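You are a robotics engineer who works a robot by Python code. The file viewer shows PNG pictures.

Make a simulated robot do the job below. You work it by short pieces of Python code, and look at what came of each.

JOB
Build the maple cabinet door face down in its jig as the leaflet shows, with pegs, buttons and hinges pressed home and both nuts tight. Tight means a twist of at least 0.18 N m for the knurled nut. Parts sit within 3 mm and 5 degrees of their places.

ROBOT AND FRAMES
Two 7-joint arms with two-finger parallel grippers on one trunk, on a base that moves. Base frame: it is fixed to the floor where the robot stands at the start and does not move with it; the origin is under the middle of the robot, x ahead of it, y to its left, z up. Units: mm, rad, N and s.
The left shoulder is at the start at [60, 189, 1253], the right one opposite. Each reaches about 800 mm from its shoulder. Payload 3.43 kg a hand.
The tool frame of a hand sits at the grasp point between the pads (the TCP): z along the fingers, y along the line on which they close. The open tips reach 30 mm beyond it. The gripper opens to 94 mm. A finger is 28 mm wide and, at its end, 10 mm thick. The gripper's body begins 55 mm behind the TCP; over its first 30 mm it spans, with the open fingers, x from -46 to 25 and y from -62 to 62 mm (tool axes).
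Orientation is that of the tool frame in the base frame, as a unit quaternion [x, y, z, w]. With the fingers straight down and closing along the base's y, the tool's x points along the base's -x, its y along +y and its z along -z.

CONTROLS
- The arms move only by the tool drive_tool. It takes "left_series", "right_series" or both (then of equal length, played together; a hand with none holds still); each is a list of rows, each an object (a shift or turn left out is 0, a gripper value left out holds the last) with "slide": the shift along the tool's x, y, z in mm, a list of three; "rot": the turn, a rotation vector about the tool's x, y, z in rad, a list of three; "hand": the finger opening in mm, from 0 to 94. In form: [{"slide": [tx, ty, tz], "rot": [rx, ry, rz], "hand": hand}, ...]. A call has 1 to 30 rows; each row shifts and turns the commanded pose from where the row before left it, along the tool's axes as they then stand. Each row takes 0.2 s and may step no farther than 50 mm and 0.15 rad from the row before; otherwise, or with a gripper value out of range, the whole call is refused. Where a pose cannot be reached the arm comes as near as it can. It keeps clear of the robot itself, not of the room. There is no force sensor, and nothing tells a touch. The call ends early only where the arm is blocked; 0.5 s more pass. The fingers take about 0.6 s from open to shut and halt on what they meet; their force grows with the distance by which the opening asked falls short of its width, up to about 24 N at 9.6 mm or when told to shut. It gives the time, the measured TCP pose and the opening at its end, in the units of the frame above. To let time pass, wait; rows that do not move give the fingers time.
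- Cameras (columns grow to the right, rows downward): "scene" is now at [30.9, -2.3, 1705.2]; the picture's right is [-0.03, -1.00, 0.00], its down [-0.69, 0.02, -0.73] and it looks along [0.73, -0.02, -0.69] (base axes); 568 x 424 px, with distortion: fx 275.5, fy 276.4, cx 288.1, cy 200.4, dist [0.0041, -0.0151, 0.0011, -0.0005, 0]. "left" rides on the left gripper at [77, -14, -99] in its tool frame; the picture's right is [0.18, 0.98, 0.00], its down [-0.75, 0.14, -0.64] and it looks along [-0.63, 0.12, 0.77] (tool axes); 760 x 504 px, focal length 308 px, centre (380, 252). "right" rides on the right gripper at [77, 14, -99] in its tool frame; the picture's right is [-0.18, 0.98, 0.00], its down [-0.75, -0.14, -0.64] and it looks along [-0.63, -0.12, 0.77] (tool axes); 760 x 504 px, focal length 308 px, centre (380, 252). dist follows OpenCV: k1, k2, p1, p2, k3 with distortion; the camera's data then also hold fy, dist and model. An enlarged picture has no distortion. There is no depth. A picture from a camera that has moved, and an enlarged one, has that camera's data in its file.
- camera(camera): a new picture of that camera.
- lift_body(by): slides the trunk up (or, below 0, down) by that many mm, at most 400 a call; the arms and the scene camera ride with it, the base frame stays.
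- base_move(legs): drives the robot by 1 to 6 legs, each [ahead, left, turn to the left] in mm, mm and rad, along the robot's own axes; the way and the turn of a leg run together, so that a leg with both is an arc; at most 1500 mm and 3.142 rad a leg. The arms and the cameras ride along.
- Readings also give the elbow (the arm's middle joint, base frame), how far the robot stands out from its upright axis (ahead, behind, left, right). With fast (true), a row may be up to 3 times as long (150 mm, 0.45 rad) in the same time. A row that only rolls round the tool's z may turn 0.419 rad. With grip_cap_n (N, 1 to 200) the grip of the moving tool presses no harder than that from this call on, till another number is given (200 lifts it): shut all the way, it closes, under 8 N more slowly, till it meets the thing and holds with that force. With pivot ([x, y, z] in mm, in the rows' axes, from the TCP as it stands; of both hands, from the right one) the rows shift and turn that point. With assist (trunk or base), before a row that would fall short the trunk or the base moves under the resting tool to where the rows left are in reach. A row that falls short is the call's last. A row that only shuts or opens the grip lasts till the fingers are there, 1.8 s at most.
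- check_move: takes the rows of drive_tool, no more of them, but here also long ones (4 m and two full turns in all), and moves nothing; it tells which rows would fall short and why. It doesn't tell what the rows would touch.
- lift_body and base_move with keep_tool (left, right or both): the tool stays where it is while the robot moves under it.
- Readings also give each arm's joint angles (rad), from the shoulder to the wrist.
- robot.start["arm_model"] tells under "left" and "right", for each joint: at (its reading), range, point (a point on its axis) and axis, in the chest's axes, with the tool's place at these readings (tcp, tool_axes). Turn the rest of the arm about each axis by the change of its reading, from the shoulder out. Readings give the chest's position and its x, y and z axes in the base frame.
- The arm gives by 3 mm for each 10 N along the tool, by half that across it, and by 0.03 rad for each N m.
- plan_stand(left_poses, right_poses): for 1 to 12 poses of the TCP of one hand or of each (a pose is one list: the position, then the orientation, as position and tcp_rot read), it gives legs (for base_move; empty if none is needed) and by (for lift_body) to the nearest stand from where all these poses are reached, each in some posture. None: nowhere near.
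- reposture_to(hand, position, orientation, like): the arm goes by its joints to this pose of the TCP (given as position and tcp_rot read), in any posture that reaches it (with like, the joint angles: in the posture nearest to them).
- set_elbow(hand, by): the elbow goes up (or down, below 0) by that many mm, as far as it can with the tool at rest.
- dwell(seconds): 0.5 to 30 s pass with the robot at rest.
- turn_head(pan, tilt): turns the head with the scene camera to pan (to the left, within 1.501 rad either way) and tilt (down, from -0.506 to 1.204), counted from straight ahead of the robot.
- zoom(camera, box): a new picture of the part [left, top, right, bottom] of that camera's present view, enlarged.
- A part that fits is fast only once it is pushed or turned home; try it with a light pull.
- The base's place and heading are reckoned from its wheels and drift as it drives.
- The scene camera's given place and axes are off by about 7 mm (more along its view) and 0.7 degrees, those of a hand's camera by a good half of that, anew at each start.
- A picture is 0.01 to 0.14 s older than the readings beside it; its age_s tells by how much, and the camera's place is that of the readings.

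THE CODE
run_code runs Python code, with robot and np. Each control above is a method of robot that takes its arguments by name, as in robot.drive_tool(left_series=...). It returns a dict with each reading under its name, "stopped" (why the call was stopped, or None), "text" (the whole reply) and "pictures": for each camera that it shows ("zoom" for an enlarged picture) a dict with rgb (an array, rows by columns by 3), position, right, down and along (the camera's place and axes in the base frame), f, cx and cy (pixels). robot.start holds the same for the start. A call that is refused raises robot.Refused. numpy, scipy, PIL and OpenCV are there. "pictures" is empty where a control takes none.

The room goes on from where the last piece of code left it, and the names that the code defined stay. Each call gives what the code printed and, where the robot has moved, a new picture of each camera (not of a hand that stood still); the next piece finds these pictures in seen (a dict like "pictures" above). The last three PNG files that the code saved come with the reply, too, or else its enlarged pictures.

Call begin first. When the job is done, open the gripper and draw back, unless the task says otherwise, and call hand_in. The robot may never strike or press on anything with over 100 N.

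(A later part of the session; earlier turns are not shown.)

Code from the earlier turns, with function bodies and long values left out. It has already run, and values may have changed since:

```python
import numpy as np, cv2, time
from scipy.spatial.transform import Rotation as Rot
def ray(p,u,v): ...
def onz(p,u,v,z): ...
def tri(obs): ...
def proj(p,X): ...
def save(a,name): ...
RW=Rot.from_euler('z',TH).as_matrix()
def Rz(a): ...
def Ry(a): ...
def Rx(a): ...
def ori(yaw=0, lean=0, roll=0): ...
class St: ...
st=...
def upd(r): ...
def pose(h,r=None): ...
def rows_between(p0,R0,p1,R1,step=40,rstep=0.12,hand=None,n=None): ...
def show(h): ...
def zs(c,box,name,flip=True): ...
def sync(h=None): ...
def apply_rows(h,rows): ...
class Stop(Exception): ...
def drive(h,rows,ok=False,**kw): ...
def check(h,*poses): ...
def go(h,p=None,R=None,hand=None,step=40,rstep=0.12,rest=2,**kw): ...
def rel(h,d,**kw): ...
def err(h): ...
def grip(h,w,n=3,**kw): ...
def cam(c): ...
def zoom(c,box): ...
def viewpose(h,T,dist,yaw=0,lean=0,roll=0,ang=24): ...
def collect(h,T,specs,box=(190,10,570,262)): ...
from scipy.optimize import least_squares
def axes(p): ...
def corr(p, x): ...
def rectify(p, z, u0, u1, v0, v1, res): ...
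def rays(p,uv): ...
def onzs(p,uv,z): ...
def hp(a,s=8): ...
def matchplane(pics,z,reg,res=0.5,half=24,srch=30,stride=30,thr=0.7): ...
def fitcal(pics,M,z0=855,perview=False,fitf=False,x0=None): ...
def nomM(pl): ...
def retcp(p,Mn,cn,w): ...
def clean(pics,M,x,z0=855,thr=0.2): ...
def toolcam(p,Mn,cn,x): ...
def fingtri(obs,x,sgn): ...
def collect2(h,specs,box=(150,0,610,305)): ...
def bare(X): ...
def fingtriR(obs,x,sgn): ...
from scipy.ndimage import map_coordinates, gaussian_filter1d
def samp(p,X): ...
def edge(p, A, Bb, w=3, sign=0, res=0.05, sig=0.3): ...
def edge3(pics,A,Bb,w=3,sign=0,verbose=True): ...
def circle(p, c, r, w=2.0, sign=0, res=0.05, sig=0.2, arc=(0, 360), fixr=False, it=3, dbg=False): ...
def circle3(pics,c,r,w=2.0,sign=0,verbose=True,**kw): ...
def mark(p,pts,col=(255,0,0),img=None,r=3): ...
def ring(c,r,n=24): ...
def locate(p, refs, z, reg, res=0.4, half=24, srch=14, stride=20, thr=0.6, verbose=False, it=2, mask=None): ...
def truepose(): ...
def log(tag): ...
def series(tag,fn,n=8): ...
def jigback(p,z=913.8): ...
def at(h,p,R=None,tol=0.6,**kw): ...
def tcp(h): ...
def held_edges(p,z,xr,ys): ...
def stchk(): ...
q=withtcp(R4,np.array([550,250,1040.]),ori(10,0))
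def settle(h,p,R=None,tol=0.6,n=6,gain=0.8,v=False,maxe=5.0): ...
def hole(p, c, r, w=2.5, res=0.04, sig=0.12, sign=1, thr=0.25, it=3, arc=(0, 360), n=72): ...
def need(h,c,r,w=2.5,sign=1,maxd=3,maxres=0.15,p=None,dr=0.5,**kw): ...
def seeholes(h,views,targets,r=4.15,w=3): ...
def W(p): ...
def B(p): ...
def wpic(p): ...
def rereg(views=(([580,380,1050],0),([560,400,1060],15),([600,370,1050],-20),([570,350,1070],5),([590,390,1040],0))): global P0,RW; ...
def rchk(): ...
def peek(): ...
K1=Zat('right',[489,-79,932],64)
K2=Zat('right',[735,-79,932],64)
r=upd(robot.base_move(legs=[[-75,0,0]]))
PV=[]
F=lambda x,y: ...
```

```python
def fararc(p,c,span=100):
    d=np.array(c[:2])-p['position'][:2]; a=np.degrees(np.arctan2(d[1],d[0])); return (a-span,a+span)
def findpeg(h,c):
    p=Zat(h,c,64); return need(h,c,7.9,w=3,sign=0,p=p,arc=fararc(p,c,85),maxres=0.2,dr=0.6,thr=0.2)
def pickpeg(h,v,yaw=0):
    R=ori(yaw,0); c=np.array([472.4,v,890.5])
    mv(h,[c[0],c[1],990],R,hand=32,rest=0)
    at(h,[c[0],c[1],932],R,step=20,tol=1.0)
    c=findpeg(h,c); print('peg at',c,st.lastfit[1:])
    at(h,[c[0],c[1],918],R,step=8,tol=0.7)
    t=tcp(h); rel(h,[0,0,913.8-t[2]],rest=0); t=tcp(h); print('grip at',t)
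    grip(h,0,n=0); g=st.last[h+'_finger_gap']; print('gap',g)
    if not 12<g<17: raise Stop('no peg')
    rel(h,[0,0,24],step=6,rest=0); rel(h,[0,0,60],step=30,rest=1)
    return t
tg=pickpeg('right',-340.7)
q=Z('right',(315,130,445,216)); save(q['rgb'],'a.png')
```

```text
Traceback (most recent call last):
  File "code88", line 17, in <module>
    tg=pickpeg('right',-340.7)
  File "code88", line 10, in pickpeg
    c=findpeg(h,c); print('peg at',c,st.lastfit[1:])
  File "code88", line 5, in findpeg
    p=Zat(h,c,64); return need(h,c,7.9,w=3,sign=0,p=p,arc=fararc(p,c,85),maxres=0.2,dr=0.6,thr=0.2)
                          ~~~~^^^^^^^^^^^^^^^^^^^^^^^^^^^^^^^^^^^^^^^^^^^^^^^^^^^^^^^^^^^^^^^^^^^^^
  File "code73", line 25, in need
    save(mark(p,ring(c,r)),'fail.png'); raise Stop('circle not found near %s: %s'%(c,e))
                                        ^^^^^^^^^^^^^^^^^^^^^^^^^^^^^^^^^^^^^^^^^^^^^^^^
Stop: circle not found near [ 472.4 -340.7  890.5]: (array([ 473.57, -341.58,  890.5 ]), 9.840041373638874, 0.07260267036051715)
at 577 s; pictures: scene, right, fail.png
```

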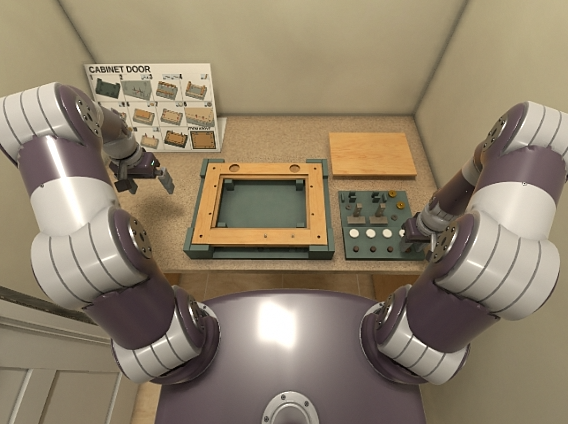

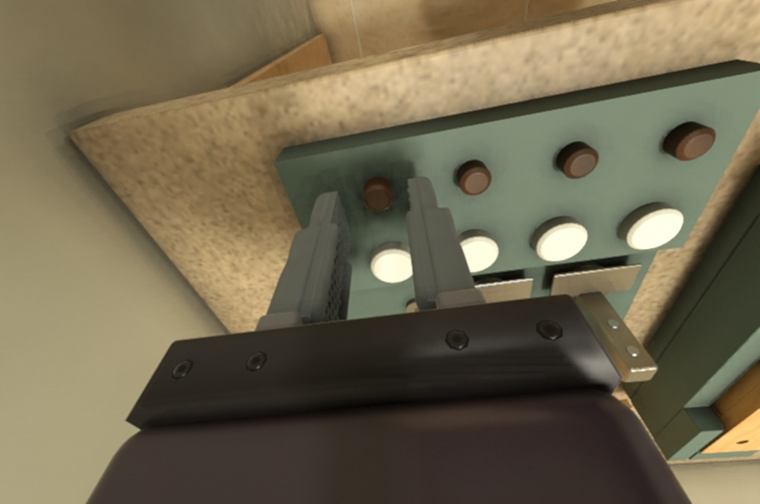

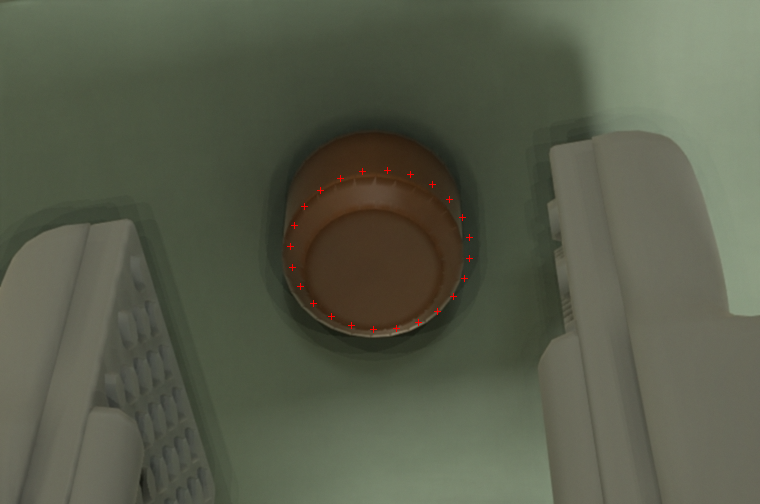

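```python
def hole(p,c,r,w=2.5,res=0.04,sig=0.12,sign=1,thr=0.25,it=3,arc=(0,360),n=72,wts=None,strongest=False,fixr=False):
    c=np.array(c,float); a=np.radians(np.linspace(arc[0],arc[1],n,endpoint=False)); D=np.stack([np.cos(a),np.sin(a),0*a],1)
    px=np.linalg.norm(c-p['position'])/p['f']; sig=max(sig,0.7*px)
    for k in range(it):
        s=np.arange(max(0.2,r-w-0.6),r+w+0.6,res)
        v,ok=samp(p,c+D[:,None,:]*s[None,:,None])
        g=gaussian_filter1d(v,sig/res,axis=1,order=1,mode='nearest')*sig/res*2.5
        m=(g@np.array(wts,float)) if wts is not None else (np.linalg.norm(g,axis=2) if sign==0 else sign*g.sum(2)/1.7)
        m[:,np.abs(s-r)>w]=0; P=[]
        for j in range(n):
            if not ok[j].all(): continue
            mj=m[j]; pk=np.where((mj[1:-1]>=mj[:-2])&(mj[1:-1]>mj[2:])&(mj[1:-1]>max(thr*0.5,(0.99 if strongest else 0.15)*mj.max())))[0]+1
            if len(pk): P.append((c+D[j]*s[pk[-1]])[:2])
        if len(P)<n//4: return None
        P=np.array(P); f=lambda x:np.append(np.linalg.norm(P-x[:2],axis=1)-(r if fixr else x[2]),1e-4*(x[2]-r))
        so=least_squares(f,[c[0],c[1],r],loss='soft_l1',f_scale=0.2); so=least_squares(f,so.x,loss='cauchy',f_scale=0.08)
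        c=np.array([so.x[0],so.x[1],c[2]]); r=r if fixr else so.x[2]; w=max(0.8,w*0.55)
    return c,float(r),float(np.median(np.abs(so.fun)))
def findpeg(h,c):
    p=Zat(h,c,64); return need(h,c,8.0,w=3,p=p,arc=fararc(p,c,85),maxres=0.15,dr=0.5,thr=0.15,wts=(-1,1,0),strongest=True)
tg=pickpeg('right',-340.9)
q=Z('right',(315,130,445,216)); save(q['rgb'],'a.png')
```

```text
Traceback (most recent call last):
  File "code89", line 22, in <module>
    tg=pickpeg('right',-340.9)
  File "code88", line 10, in pickpeg
    c=findpeg(h,c); print('peg at',c,st.lastfit[1:])
  File "code89", line 21, in findpeg
    p=Zat(h,c,64); return need(h,c,8.0,w=3,p=p,arc=fararc(p,c,85),maxres=0.15,dr=0.5,thr=0.15,wts=(-1,1,0),strongest=True)
                          ~~~~^^^^^^^^^^^^^^^^^^^^^^^^^^^^^^^^^^^^^^^^^^^^^^^^^^^^^^^^^^^^^^^^^^^^^^^^^^^^^^^^^^^^^^^^^^^^
  File "code73", line 25, in need
    save(mark(p,ring(c,r)),'fail.png'); raise Stop('circle not found near %s: %s'%(c,e))
                                        ^^^^^^^^^^^^^^^^^^^^^^^^^^^^^^^^^^^^^^^^^^^^^^^^
Stop: circle not found near [ 472.4 -340.9  890.5]: (array([ 472.13, -340.12,  890.5 ]), 8.159265677746102, 0.20198412198002824)
at 583 s; pictures: scene, fail.png
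```

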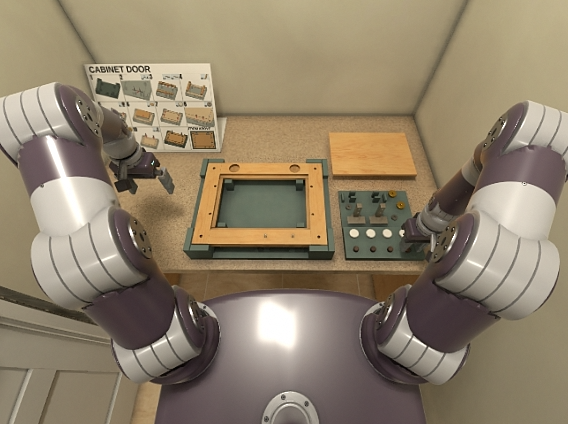

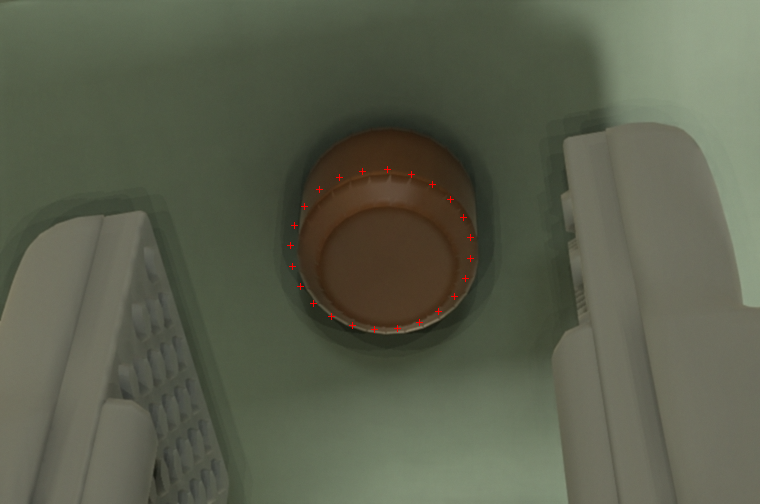

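```python
def findpeg(h,c):
    p=Zat(h,c,64); return need(h,c,8.0,w=3,p=p,arc=fararc(p,c,85),maxres=0.3,dr=0.6,thr=0.15,wts=(-1,1,0),strongest=True)
tg=pickpeg('right',-340.5)
q=Z('right',(315,130,445,216)); save(q['rgb'],'a.png')
```

```text
peg at [ 471.79 -341.44  890.5 ] (8.253227650118529, 0.18573652671869745)
grip at [ 472.89 -342.39  914.28]
gap 14.8
at 596 s; pictures: scene, right, a.png
```

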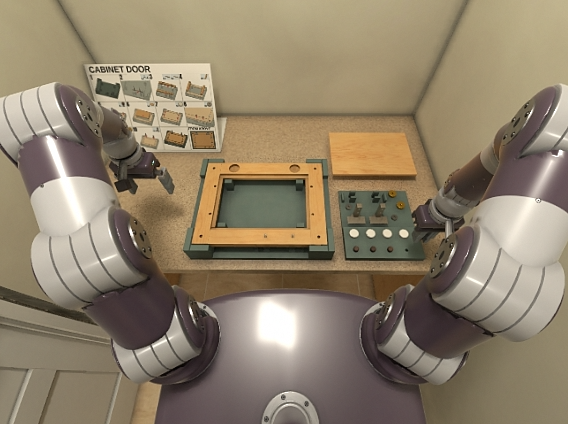

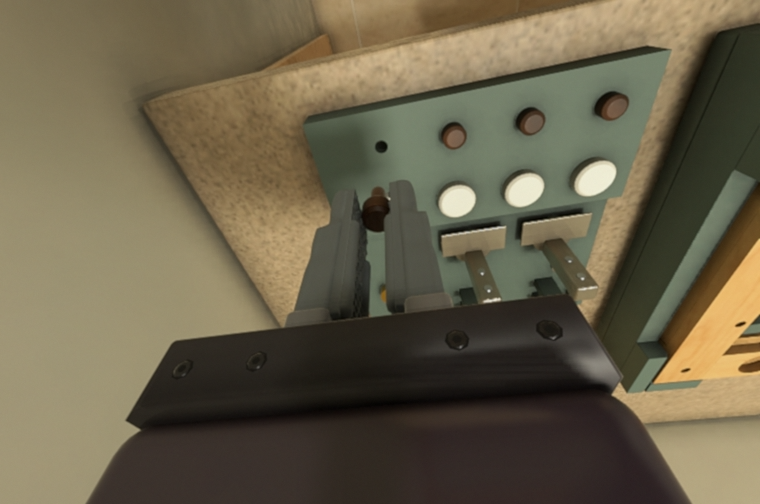

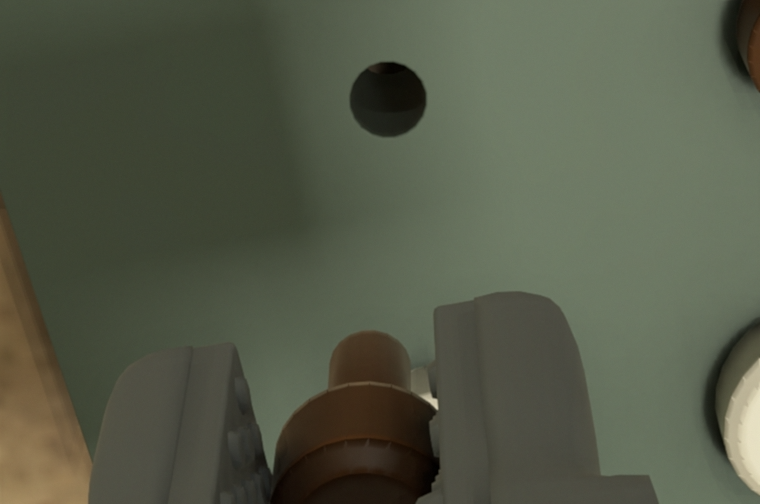

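```python
def inhand(h): return intool(Z(h,(315,160,445,246)))
def overlay(q,circs):
    im=q['rgb'].copy()
    for c,r in circs:
        for u,v in proj(q,ring(c,r,60)): cv2.circle(im,(int(round(u)),int(round(v))),0,(0,255,255),-1)
    return im
q=inhand('right')
zh=tg[2]-892.5
a=hole(q,[1,0,zh+10],8,w=2,arc=(-55,55),sign=0,strongest=True,fixr=True); print('head foot',a)
for L in (12,14,16): print(L,hole(q,[1,0,zh+10+L],4,w=2,arc=(-85,85),wts=(-1,1,0),strongest=True,thr=0.1))
save(overlay(q,[([1,0,zh],6),([1,0,zh+2],8),([1,0,zh+10],8),([1,0,zh+24],4)]),'a.png')
```

```text
head foot (array([-1.12, -0.25, 31.78]), 8.0, 0.03410238625360318)
12 (array([ 1.85,  0.5 , 43.78]), 3.6124213975984025, 0.002008924416758706)
14 (array([ 0.79,  0.29, 45.78]), 3.6591985243153835, 0.0008126445424543327)
16 (array([-0.29,  0.08, 47.78]), 3.709987731120001, 0.0007110623789334802)
at 596 s; pictures: a.png
```

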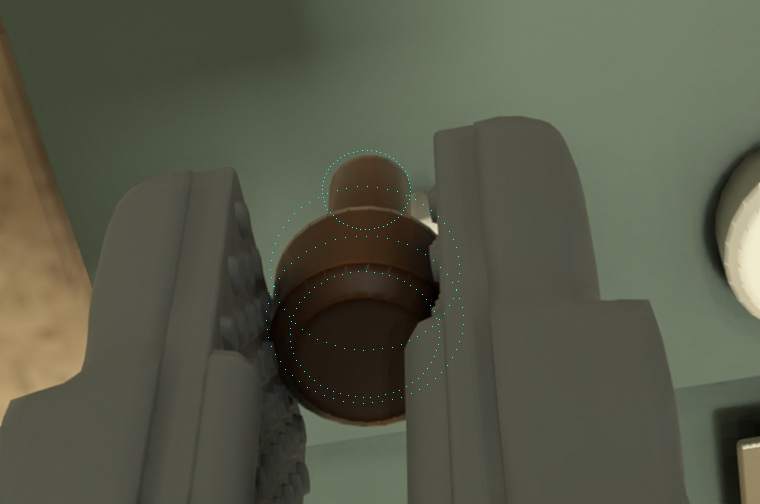

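```python
mv('right',[540,-200,1040],ori(0,0),rest=0); mv('right',[580,-20,1040],ori(0,0),rest=2)
print(check('left',([580,250,1080],ori(-90,0)),([580,150,1030],ori(-90,35))))
mv('left',[580,250,1080],ori(-90,0),rest=0); mv('left',[580,150,1030],ori(-90,35),step=20,rest=4)
tR,RR_=C('right')['tcp']
s1=Zat('left',tR+[0,0,-35],64); save(flip(s1),'a.png'); show('left')
```

```text
every row is in reach
left p [ 578.65  149.68 1031.9 ] yaw/lean/roll [-90.37  35.05   0.57] gap 93.7 q [0.199, 0.337, 0.663, 1.602, 0.829, 0.873, -2.438] elb [ 409.  232. 1413.] t 605.3
at 605 s; pictures: scene, right, left, a.png
```

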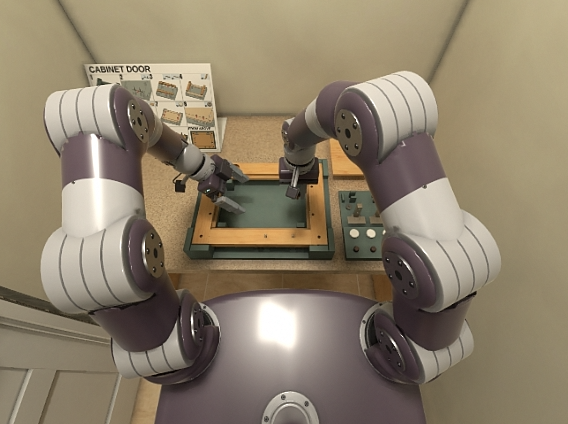

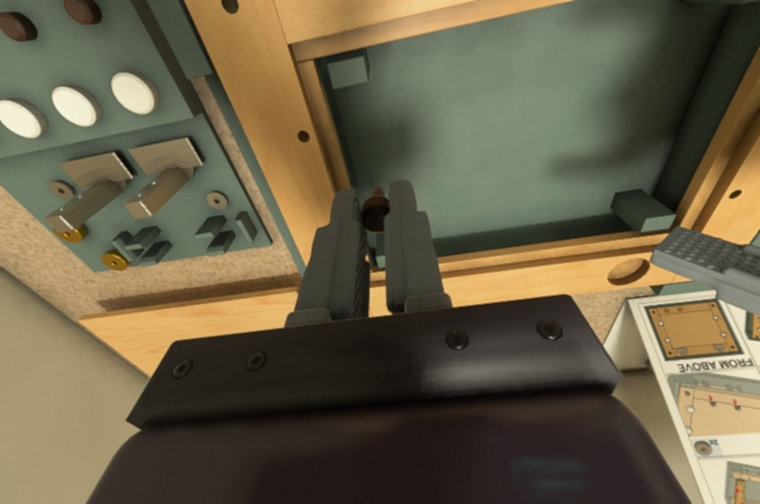

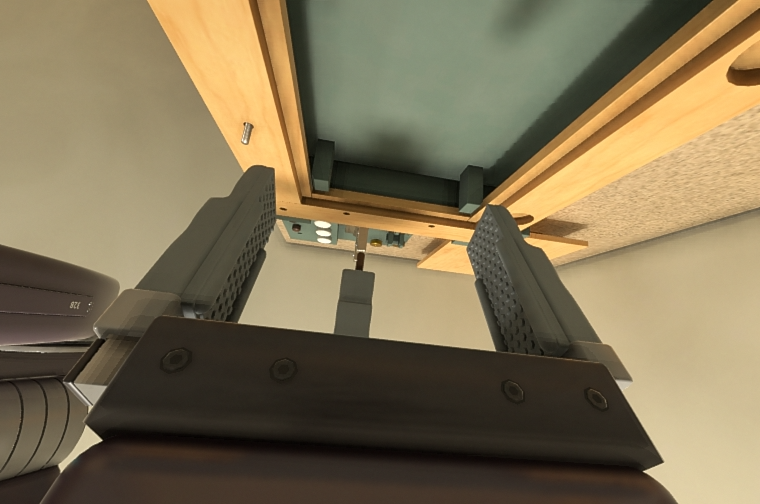

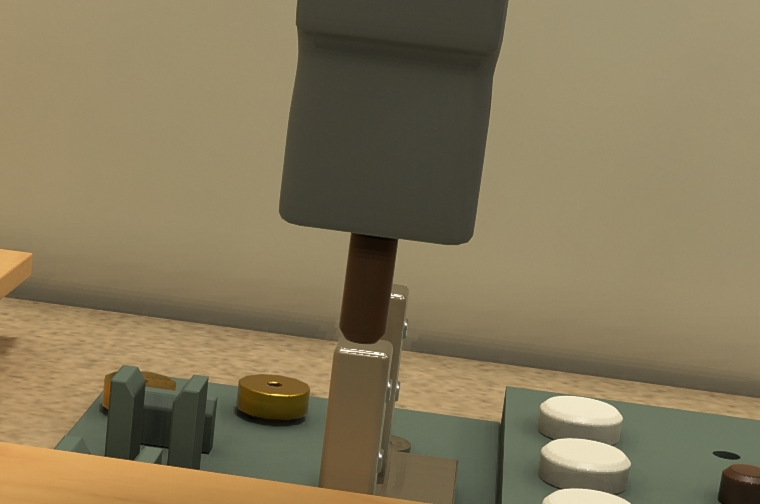

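```python
mv('left',[560,280,1080],ori(-90,0),step=25,rest=0); mv('left',[520,340,1080],ori(0,0),rest=0)
def neararc(p,c,span):
    d=p['position'][:2]-np.array(c[:2]); a=np.degrees(np.arctan2(d[1],d[0])); return (a-span,a+span)
def tipW(p,tip): t,R=p['tcp']; return t+R@np.array(tip,float)
def align(h,tip,find,c,tol=0.25,n=10,gain=0.85,zgap=None,v=True):
    # bring the tool point tip over the target that find(picture) gives
    c=np.array(c,float)
    for k in range(n+1):
        p=Zat(h,c,64); c2=find(p,c); w=tipW(p,tip); e=(c2-w); 
        if v: print('  off',e[:2],'tip above by %.1f'%-e[2])
        ez=0 if zgap is None else e[2]+zgap
        if (np.hypot(e[0],e[1])<tol and abs(ez)<1.0) or k==n: break
        if np.hypot(e[0],e[1])>4: raise Stop('too far')
        d=np.array([gain*e[0],gain*e[1],ez if abs(ez)>0.5 else 0]); R=p['tcp'][1]
        drive(h,[{'slide':[float(x) for x in R.T@d]},{}]); c=0.5*(c+c2)
    st.cmd[h]=(p['tcp'][0],st.cmd[h][1]); st.lastpic=p
    return c2,e
def findhole(r,span=110):
    def f(p,c): return need(p['cam'],c,r,w=2.5,p=p,arc=neararc(p,c,span),fixr=True,maxres=0.08)
    return f
mv('right',[733.5,-79,1010],ori(0,0),rest=0); at('right',[733.5,-79,990],ori(0,0),step=10,tol=1)
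tip=[-1.1,0,49.5]
c,e=align('right',tip,findhole(4.48),[734.6,-79,932],zgap=5)
save(overlay(st.lastpic,[(c,4.48)]),'a.png')
```

```text
off [1.06 0.34] tip above by 9.1
  off [-0.58  0.76] tip above by 4.6
  off [-0.14 -0.03] tip above by 5.5
at 618 s; pictures: scene, right, left, a.png
```

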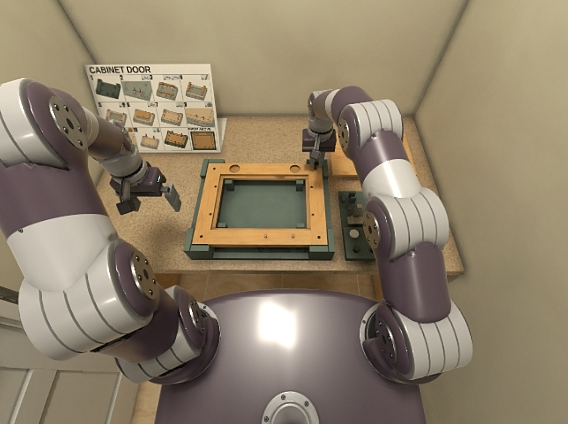

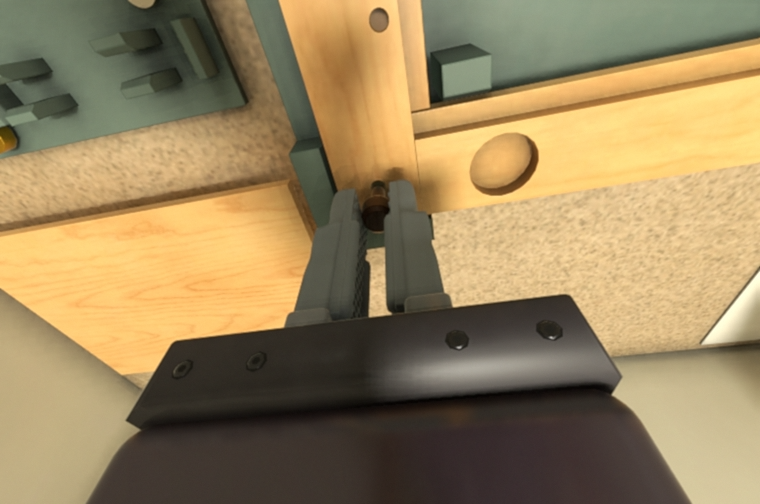

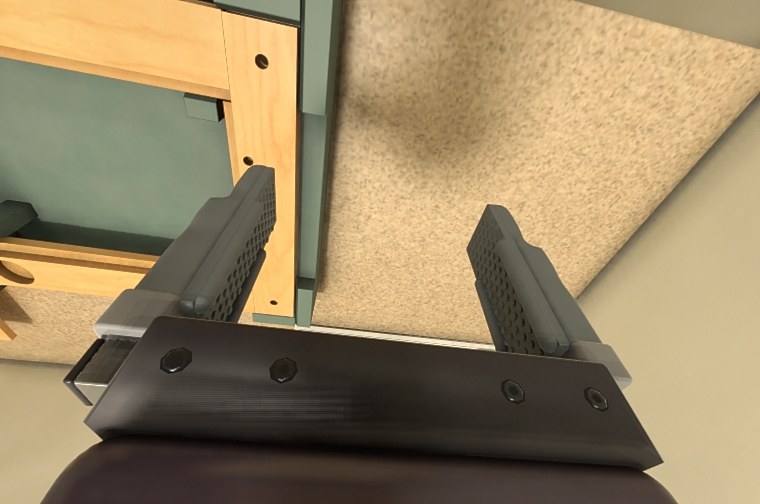

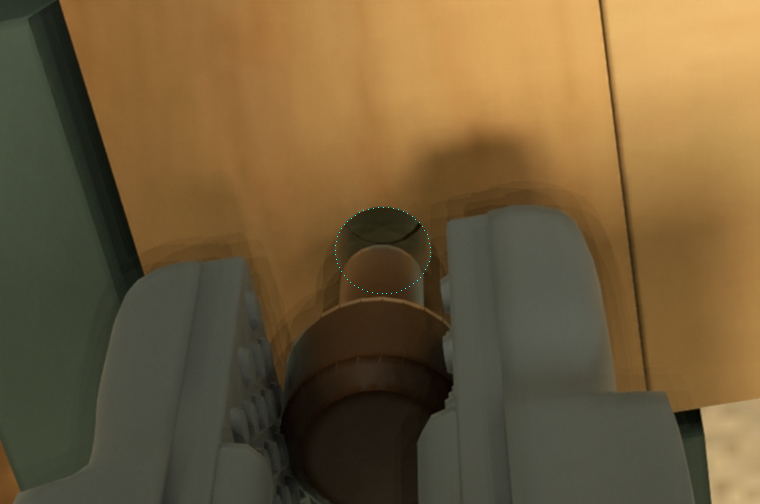

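```python
def pegstate(h):
    q=inhand(h); a=hole(q,[tip[0],tip[1],tip[2]-17.7],8,w=2.5,arc=(-55,55),sign=0,strongest=True,fixr=True)
    t=tcp(h); print('tcp',t,'cmd',st.cmd[h][0],'head in hand',None if a is None else a[0][:2]); return t,q
rel('right',[0,0,-10],rest=1); t,q=pegstate('right')
if t[2]-st.cmd['right'][0][2]<2:
    rel('right',[0,0,-8],step=4,rest=1); t,q=pegstate('right')
    if t[2]-st.cmd['right'][0][2]<2.5:
        rel('right',[0,0,-6],step=3,rest=1); t,q=pegstate('right')
save(q['rgb'],'a.png')
```

```text
tcp [733.19 -79.61 977.01] cmd [733.96 -78.24 976.98] head in hand [-0.93 -0.17]
tcp [734.78 -78.88 970.55] cmd [733.96 -78.24 968.98] head in hand [-0.86 -0.2 ]
tcp [735.12 -77.92 965.68] cmd [733.96 -78.24 962.98] head in hand [-1.24 -0.2 ]
at 620 s; pictures: scene, right, a.png
```

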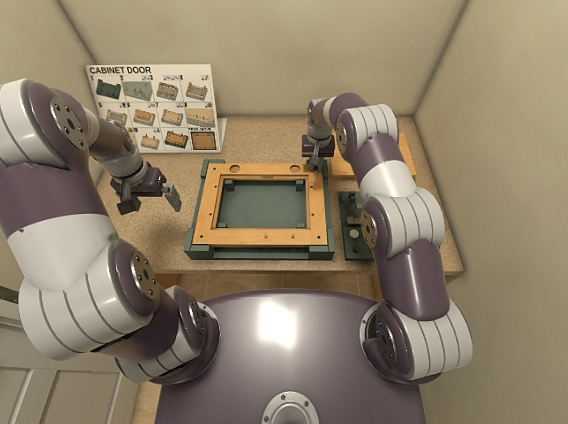

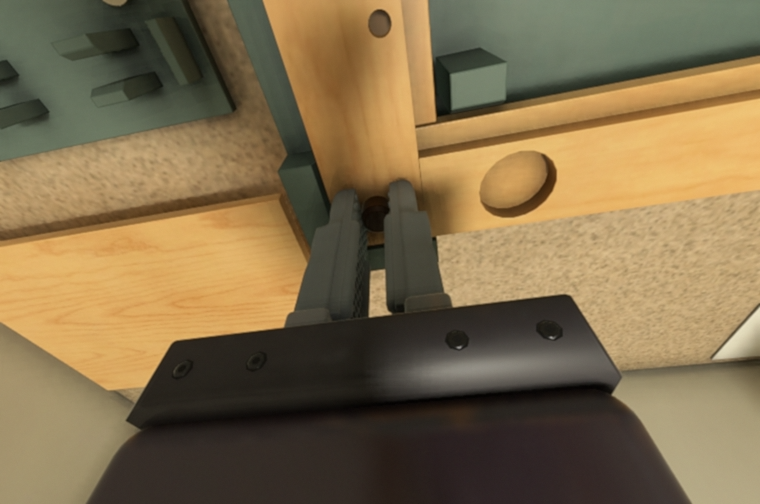

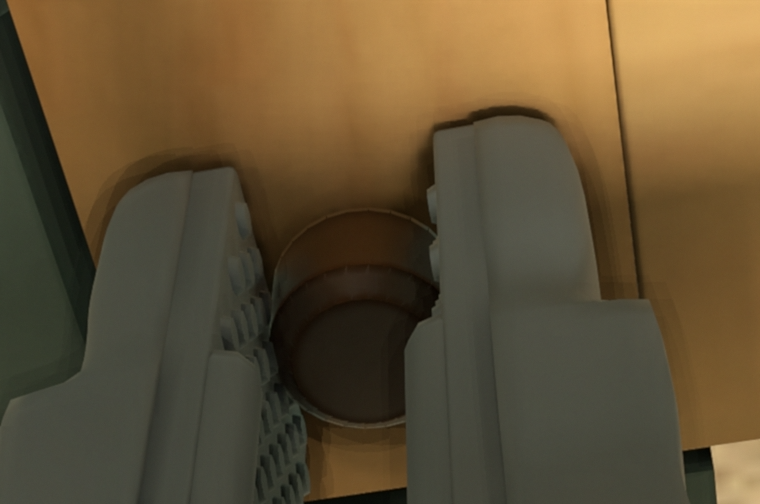

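```python
for k in range(3):
    rel('right',[0,0,-2],rest=1); t,q=pegstate('right')
save(q['rgb'],'a.png')
```

```text
tcp [734.93 -77.87 964.92] cmd [733.96 -78.24 960.98] head in hand [-1.26 -0.29]
tcp [734.25 -77.75 964.03] cmd [733.96 -78.24 958.98] head in hand [-1.3  -0.29]
tcp [734.19 -78.43 964.15] cmd [733.96 -78.24 956.98] head in hand [-1.62 -0.39]
at 621 s; pictures: scene, a.png
```

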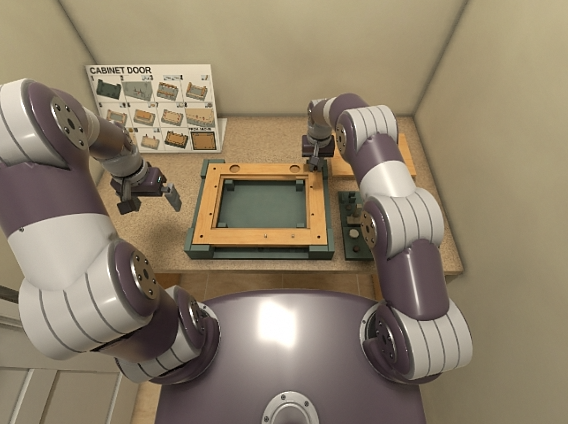

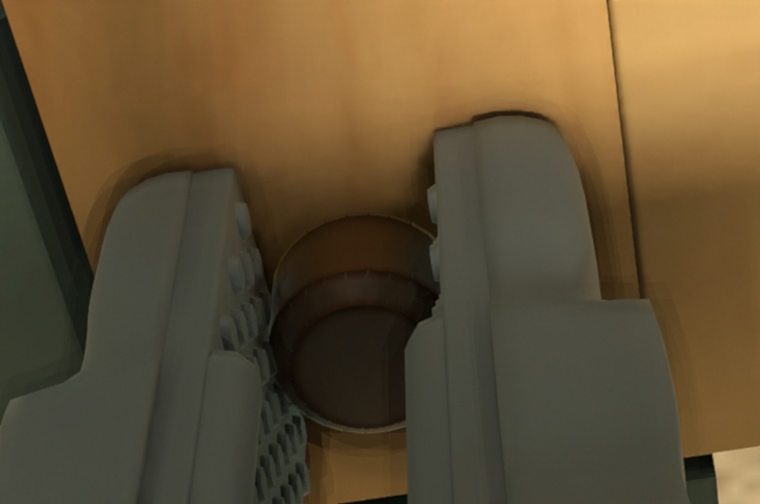

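```python
rel('right',[0,0,6],rest=0); grip('right',30,n=1); rel('right',[0,0,22],step=8,rest=2)
def headz(h,c):
    # the head's near foot edge and its top, as seen from the hand
    p=Zat(h,c,64); return p
pa=Zat('right',[734.6,-79,938],64)
def press(h,c,ztop,over=12,R=None,steps=(4,8,12)):
    R=st.cmd[h][1] if R is None else R
    mv(h,[c[0],c[1],ztop+30+14],R,hand=0,rest=3); at(h,[c[0],c[1],ztop+30+4],R,tol=0.8)
    z0=tcp(h)[2]; last=z0
    for o in steps:
        rel(h,[0,0,(ztop+30-o)-st.cmd[h][0][2]],step=4,rest=1); t=tcp(h); print('  cmd %.1f tcp'%st.cmd[h][0][2],t)
    rel(h,[0,0,ztop+30+15-st.cmd[h][0][2]],step=10,rest=1)
press('right',[734.6,-78.7],942.5)
grip('right',30,n=2); at('right',pa['tcp'][0],tol=0.5)
pb=Zat('right',[734.6,-79,938],64)
save(np.hstack([top(pa,932.5,715,760,-100,-45,0.08,5),top(pb,932.5,715,760,-100,-45,0.08,5)]),'a.png')
```

```text
cmd 968.5 tcp [733.31 -79.22 974.9 ]
  cmd 964.5 tcp [733.23 -79.22 974.78]
  cmd 960.5 tcp [733.46 -78.42 974.78]
at 637 s; pictures: scene, right, a.png
```

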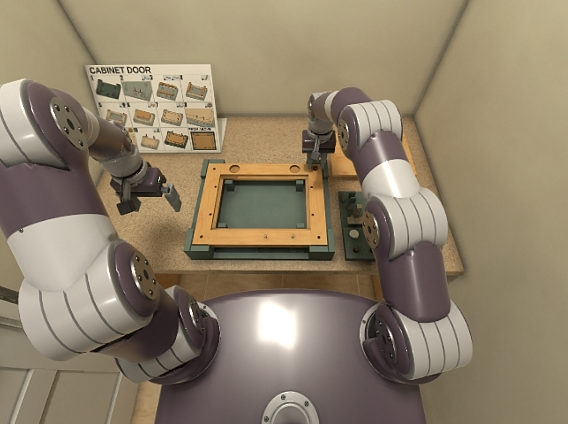

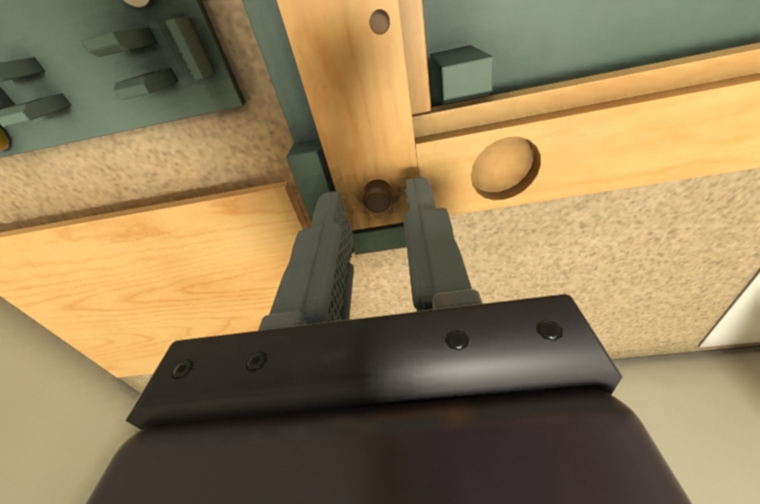

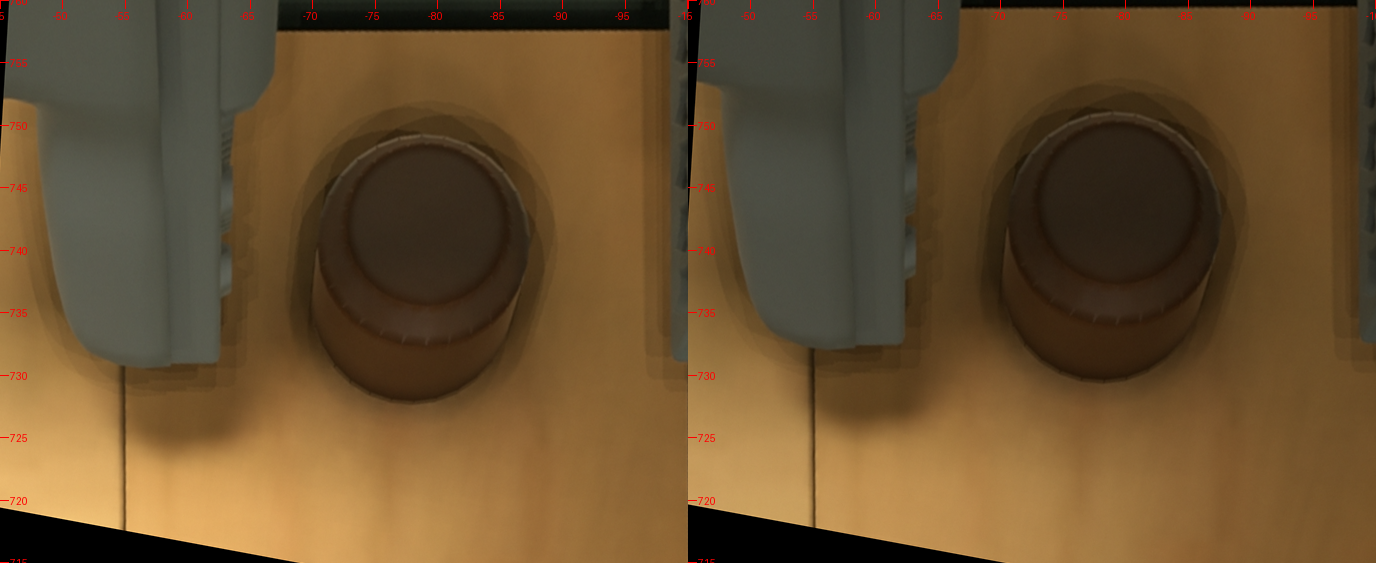

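```python
mv('right',[700,-90,1040],ori(0,0),hand=94,rest=0)
print(check('right',([680,-92,1015],ori(0,58))))
mv('right',[680,-92,1015],ori(0,58),step=15,rest=4); show('right')
g=Zat('right',[734.6,-79,936],64); print(g['position']); save(flip(g),'a.png')
```

```text
every row is in reach
right p [ 684.55  -92.66 1014.3 ] yaw/lean/roll [-0.4  58.    0.29] gap 93.7 q [-0.302, -0.133, 1.651, 1.075, -2.58, 0.511, 2.812] elb [ 346. -144. 1336.] t 640.9
[ 556.81  -76.59 1000.13]
at 641 s; pictures: scene, right, a.png
```

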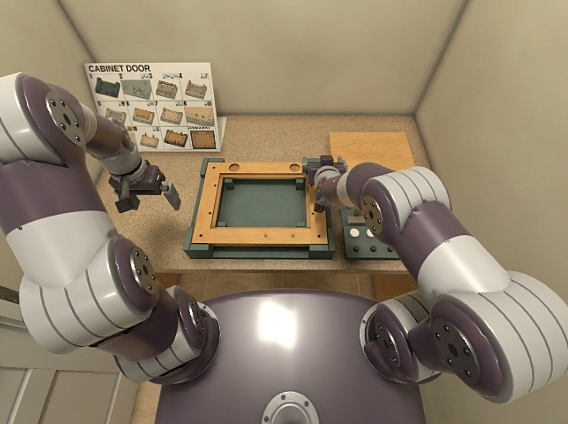

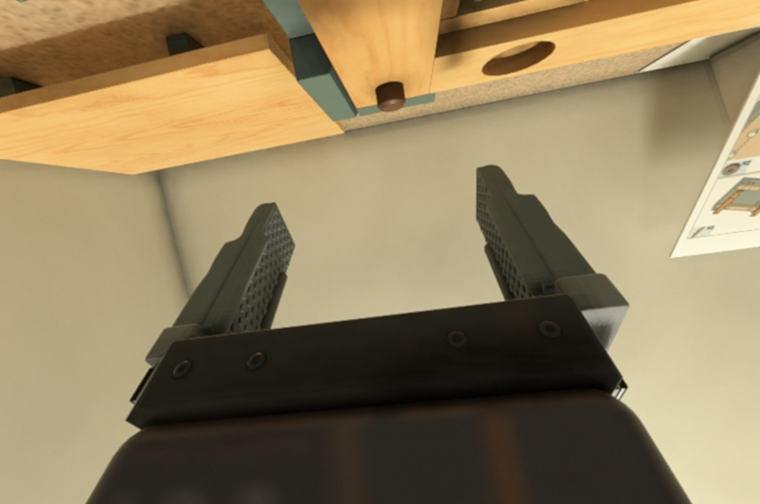

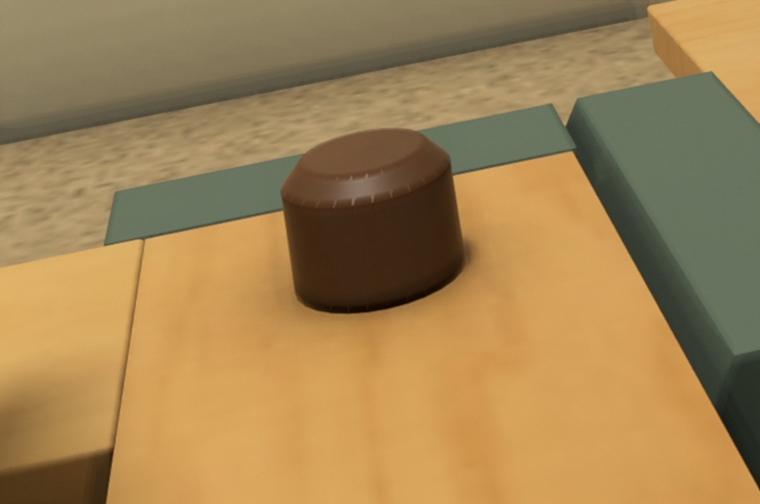

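```python
for z in (932,932.5,933):
    a=hole(g,[735,-79,z],8,w=5,arc=(120,240),sign=1,strongest=True,fixr=True); e=edge(g,[757.5,-92,z],[757.5,-100,z],5); e2=edge(g,[757.5,-58,z],[757.5,-68,z],5)
    print(z,a,e[0],e2[0])
print(onz(g,*F(385,207),932.5), [ (z,onz(g,*F(378,203),z)[0].round(1)) for z in (940,941,942,943)])
save(top(g,932.5,715,775,-105,-50,0.08,5),'a.png')
mv('right',[700,-90,1040],ori(0,0),step=15,rest=1); show('right')
```

```text
932 (array([740.09, -78.84, 932.  ]), 8.0, 0.03558321781559837) [762.35 -96.   932.  ] [762.3 -63.  932. ]
932.5 (array([738.82, -78.82, 932.5 ]), 8.0, 0.029847045158798657) [760.85 -96.   932.5 ] [760.75 -63.   932.5 ]
933 (array([737.54, -78.8 , 933.  ]), 8.0, 0.009062253769860362) [759.35 -96.   933.  ] [759.25 -63.   933.  ]
[755.6  -80.54 932.5 ] [(940, np.float64(734.9)), (941, np.float64(732.0)), (942, np.float64(729.0)), (943, np.float64(726.0))]
right p [ 696.55  -90.36 1039.9 ] yaw/lean/roll [0.2  1.87 0.  ] gap 93.7 q [-0.194, 0.965, -0.279, 1.6, -0.012, 0.82, 0.208] elb [ 469. -137. 1394.] t 644.0
at 644 s; pictures: scene, right, a.png
```

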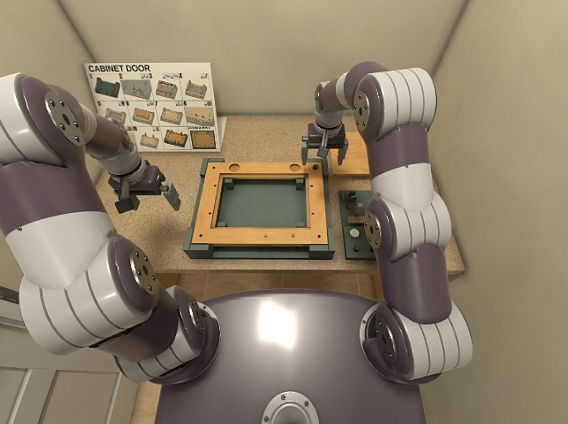

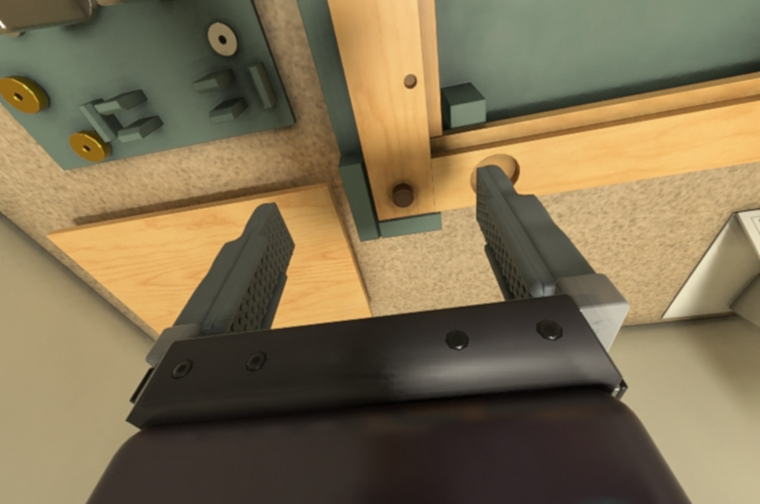

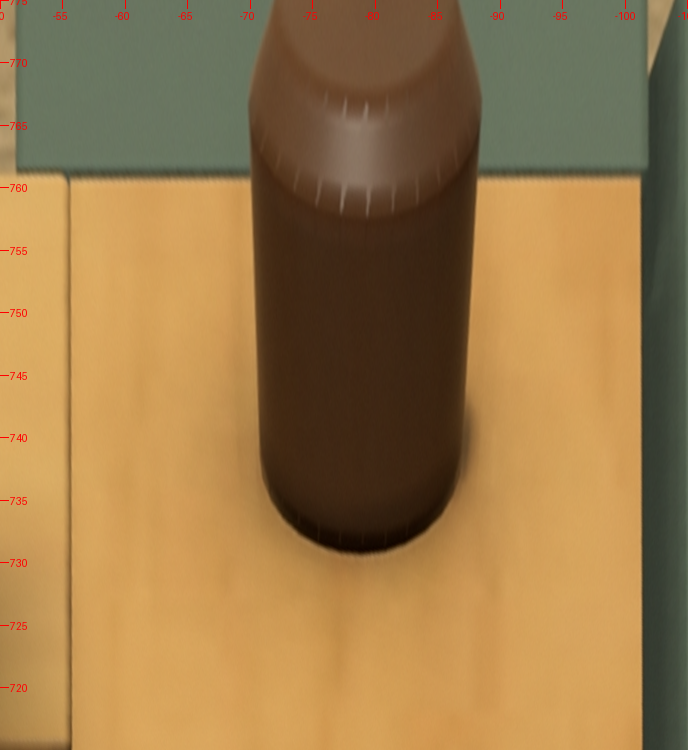

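```python
ZR={'right':932.8,'left':932.0}; ZK={'right':881.6,'left':881.0}
def pickpeg(h,v,yaw=0):
    R=ori(yaw,0); c=np.array([472.4,v,ZK[h]+9.1])
    mv(h,[c[0],c[1],1000],R,hand=32,rest=0)
    at(h,[c[0],c[1],932],R,step=20,tol=1.2)
    c=findpeg(h,c); print('peg at',c,st.lastfit[1:])
    at(h,[c[0],c[1],ZK[h]+37],R,step=8,tol=0.8)
    t=tcp(h); rel(h,[0,0,ZK[h]+32.2-t[2]],rest=0)
    grip(h,0,n=0); g=st.last[h+'_finger_gap']; t=tcp(h); print('grip at',t,'gap',g)
    if not 12<g<17: raise Stop('no peg')
    rel(h,[0,0,24],step=6,rest=0); rel(h,[0,0,70],step=30,rest=1)
    zf=t[2]-ZK[h]; q=inhand(h); a=hole(q,[0,0,zf],8,w=3.5,arc=neararc(q,[0,0],55),sign=0,strongest=True,fixr=True)
    b=hole(q,[a[0][0],a[0][1],zf+16.5],3.7,w=2,arc=neararc(q,[0,0],85),wts=(-1,1,0),strongest=True,thr=0.1)
    print('head foot',a,'tip',b); st.q=overlay(q,[(a[0],8),(b[0],b[1])])
    return np.array([(a[0][0]+b[0][0])/2,(a[0][1]+b[0][1])/2,zf+17.5])
tip=pickpeg('right',-291); print(tip); save(st.q,'a.png')
```

```text
peg at [ 472.78 -290.22  890.7 ] (7.905719959472008, 0.055089423178972474)
grip at [ 473.47 -289.69  912.88] gap 14.5
head foot (array([ 0.12, -0.28, 31.28]), 8.0, 0.024531739328740976) tip (array([ 0.77, -0.42, 47.78]), 3.7325979442943766, 0.0033105990971362687)
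[ 0.44 -0.35 48.78]
at 658 s; pictures: scene, right, a.png
```

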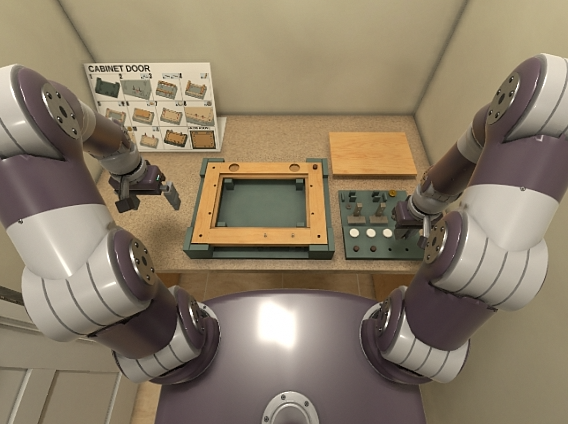

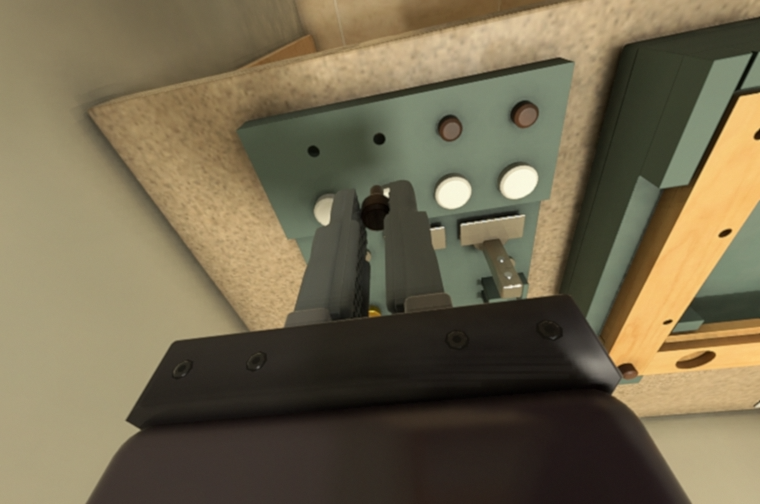

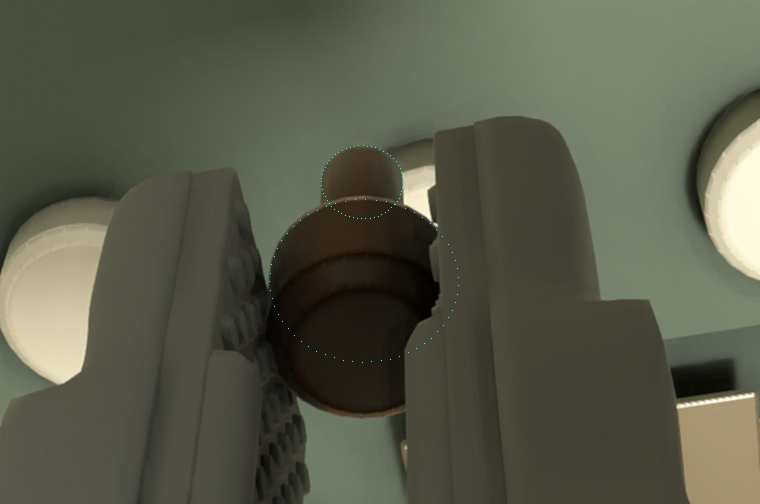

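```python
def putpeg(h,c,tip,yaw=0):
    R=ori(yaw,0); zr=ZR[h]; c=np.array([c[0],c[1],zr]); T=c-R@tip
    mv(h,[T[0],T[1],1015],R,rest=0); at(h,T+[0,0,7],R,step=10,tol=1.2)
    c,e=align(h,tip,findhole(4.48),c,zgap=4.5,tol=0.3)
    if np.hypot(*e[:2])>0.5: raise Stop('not lined up')
    def stt():
        q=inhand(h); a=hole(q,[tip[0],tip[1],tip[2]-17.5],8,w=2.5,arc=neararc(q,[0,0],55),sign=0,strongest=True,fixr=True)
        t=tcp(h); lag=t[2]-st.cmd[h][0][2]; print('  tip depth %.1f lag %.1f'%(zr-(t[2]-tip[2]),lag),'head in hand',None if a is None else a[0][:2]); return zr-(t[2]-tip[2]),lag
    rel(h,[0,0,e[2]-4.5],rest=1); d,lag=stt()
    if d<2.2: rel(h,[0,0,8],rest=1); raise Stop('did not enter')
    rel(h,[0,0,-8],step=4,rest=1); d,lag=stt()
    if d<9.5: raise Stop('stuck at the stile')
    rel(h,[0,0,-9],step=3,rest=1); d,lag=stt()
    rel(h,[0,0,max(lag-1,0)],rest=0); grip(h,30,n=1); rel(h,[0,0,28],step=8,rest=0)
    return c
def press(h,c,ztop,R=None,steps=(3,7,11)):
    R=st.cmd[h][1] if R is None else R; zc=ztop+30.7
    mv(h,[c[0],c[1],zc+16],R,rest=0); grip(h,0,n=0); at(h,[c[0],c[1],zc+6],R,tol=1.0)
    for o in steps:
        rel(h,[0,0,(zc-o)-st.cmd[h][0][2]],step=4,rest=1); t=tcp(h); print('  cmd %.1f top at %.1f'%(st.cmd[h][0][2]-30.7,t[2]-30.7),t[:2])
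    rel(h,[0,0,zc+20-st.cmd[h][0][2]],step=10,rest=0); sync(h)
c=putpeg('right',[489.6,-79.1],tip)
press('right',c,944)
grip('right',40,n=3); p=Zat('right',c+[0,0,5],64); save(flip(p),'a.png')
```

```text
off [ 0.28 -0.05] tip above by 7.2
  off [0.3  0.37] tip above by 3.9
  off [ 0.7  -0.45] tip above by 5.8
  off [-0.36  0.06] tip above by 3.1
  off [-0.05 -0.12] tip above by 4.4
  tip depth 3.8 lag 0.7 head in hand [-0.01 -0.32]
  tip depth 10.3 lag 2.2 head in hand [-0.01 -0.32]
  tip depth 17.6 lag 3.9 head in hand [-0.19 -0.37]
  cmd 941.0 top at 944.4 [491.11 -79.98]
  cmd 937.0 top at 944.3 [491.   -79.95]
  cmd 933.0 top at 944.2 [490.62 -80.4 ]
at 682 s; pictures: scene, right, a.png
```

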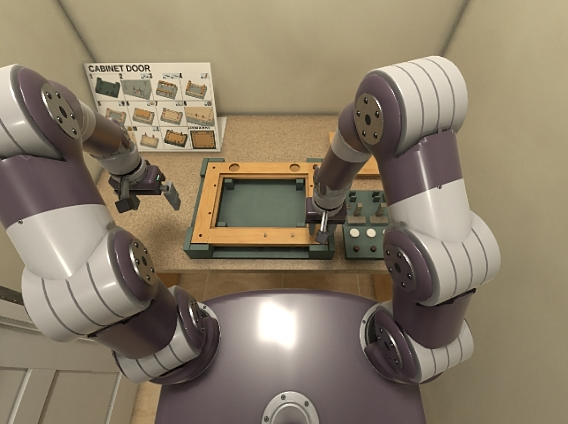

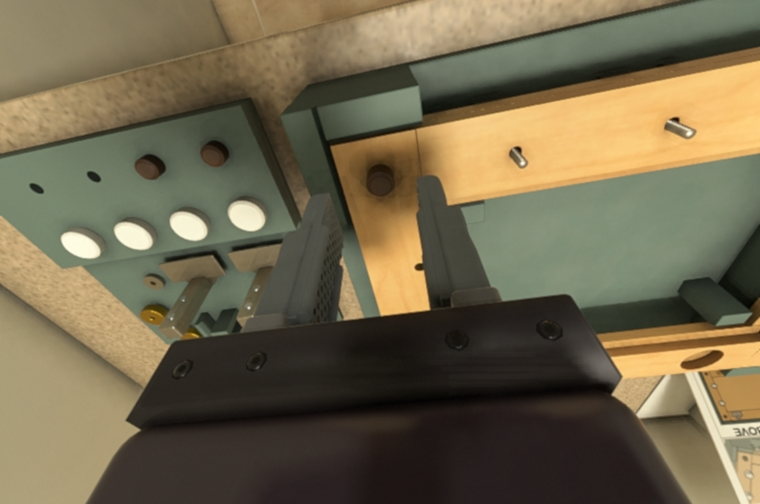

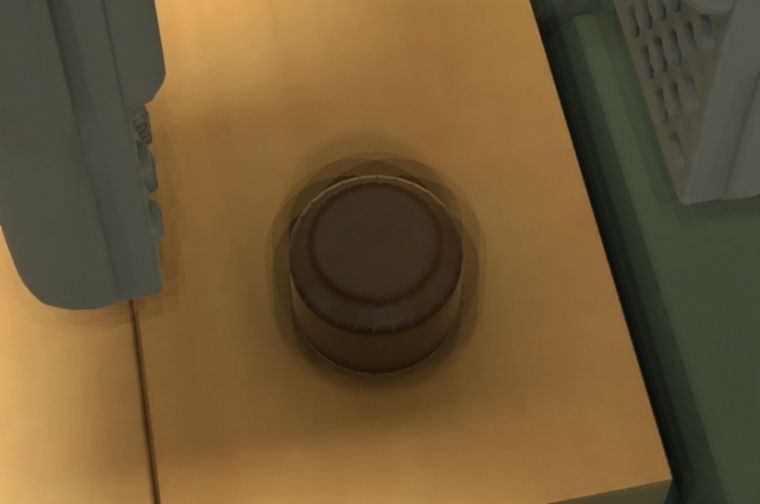

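```python
mv('right',[490,-120,1060],rest=0); mv('right',[660,-370,1100],ori(0,0),rest=0); show('right')
mv('left',[520,100,1040],ori(-45,0),rest=0); show('left')
for y in (-45,-90):
  for v in (-192,-241):
    print(y,v,check('left',([472,v,1000],ori(y,0)),([472,v,912],ori(y,0))))
```

```text
right p [ 657.4  -368.57 1093.6 ] yaw/lean/roll [0.09 0.36 0.05] gap 40.0 q [0.398, 0.728, -0.037, 1.48, 0.003, 0.965, -0.391] elb [ 429. -277. 1421.] t 686.0
left p [ 524.11  103.21 1038.5 ] yaw/lean/roll [-44.79  -0.11  -0.02] gap 93.7 q [-0.281, 0.23, 0.424, 1.974, 0.002, 0.513, -0.511] elb [ 363.  148. 1463.] t 688.5
-45 -192 every row is in reach
-45 -241 every row is in reach
-90 -192 every row is in reach
-90 -241 every row is in reach
at 689 s; pictures: scene, right, left
```

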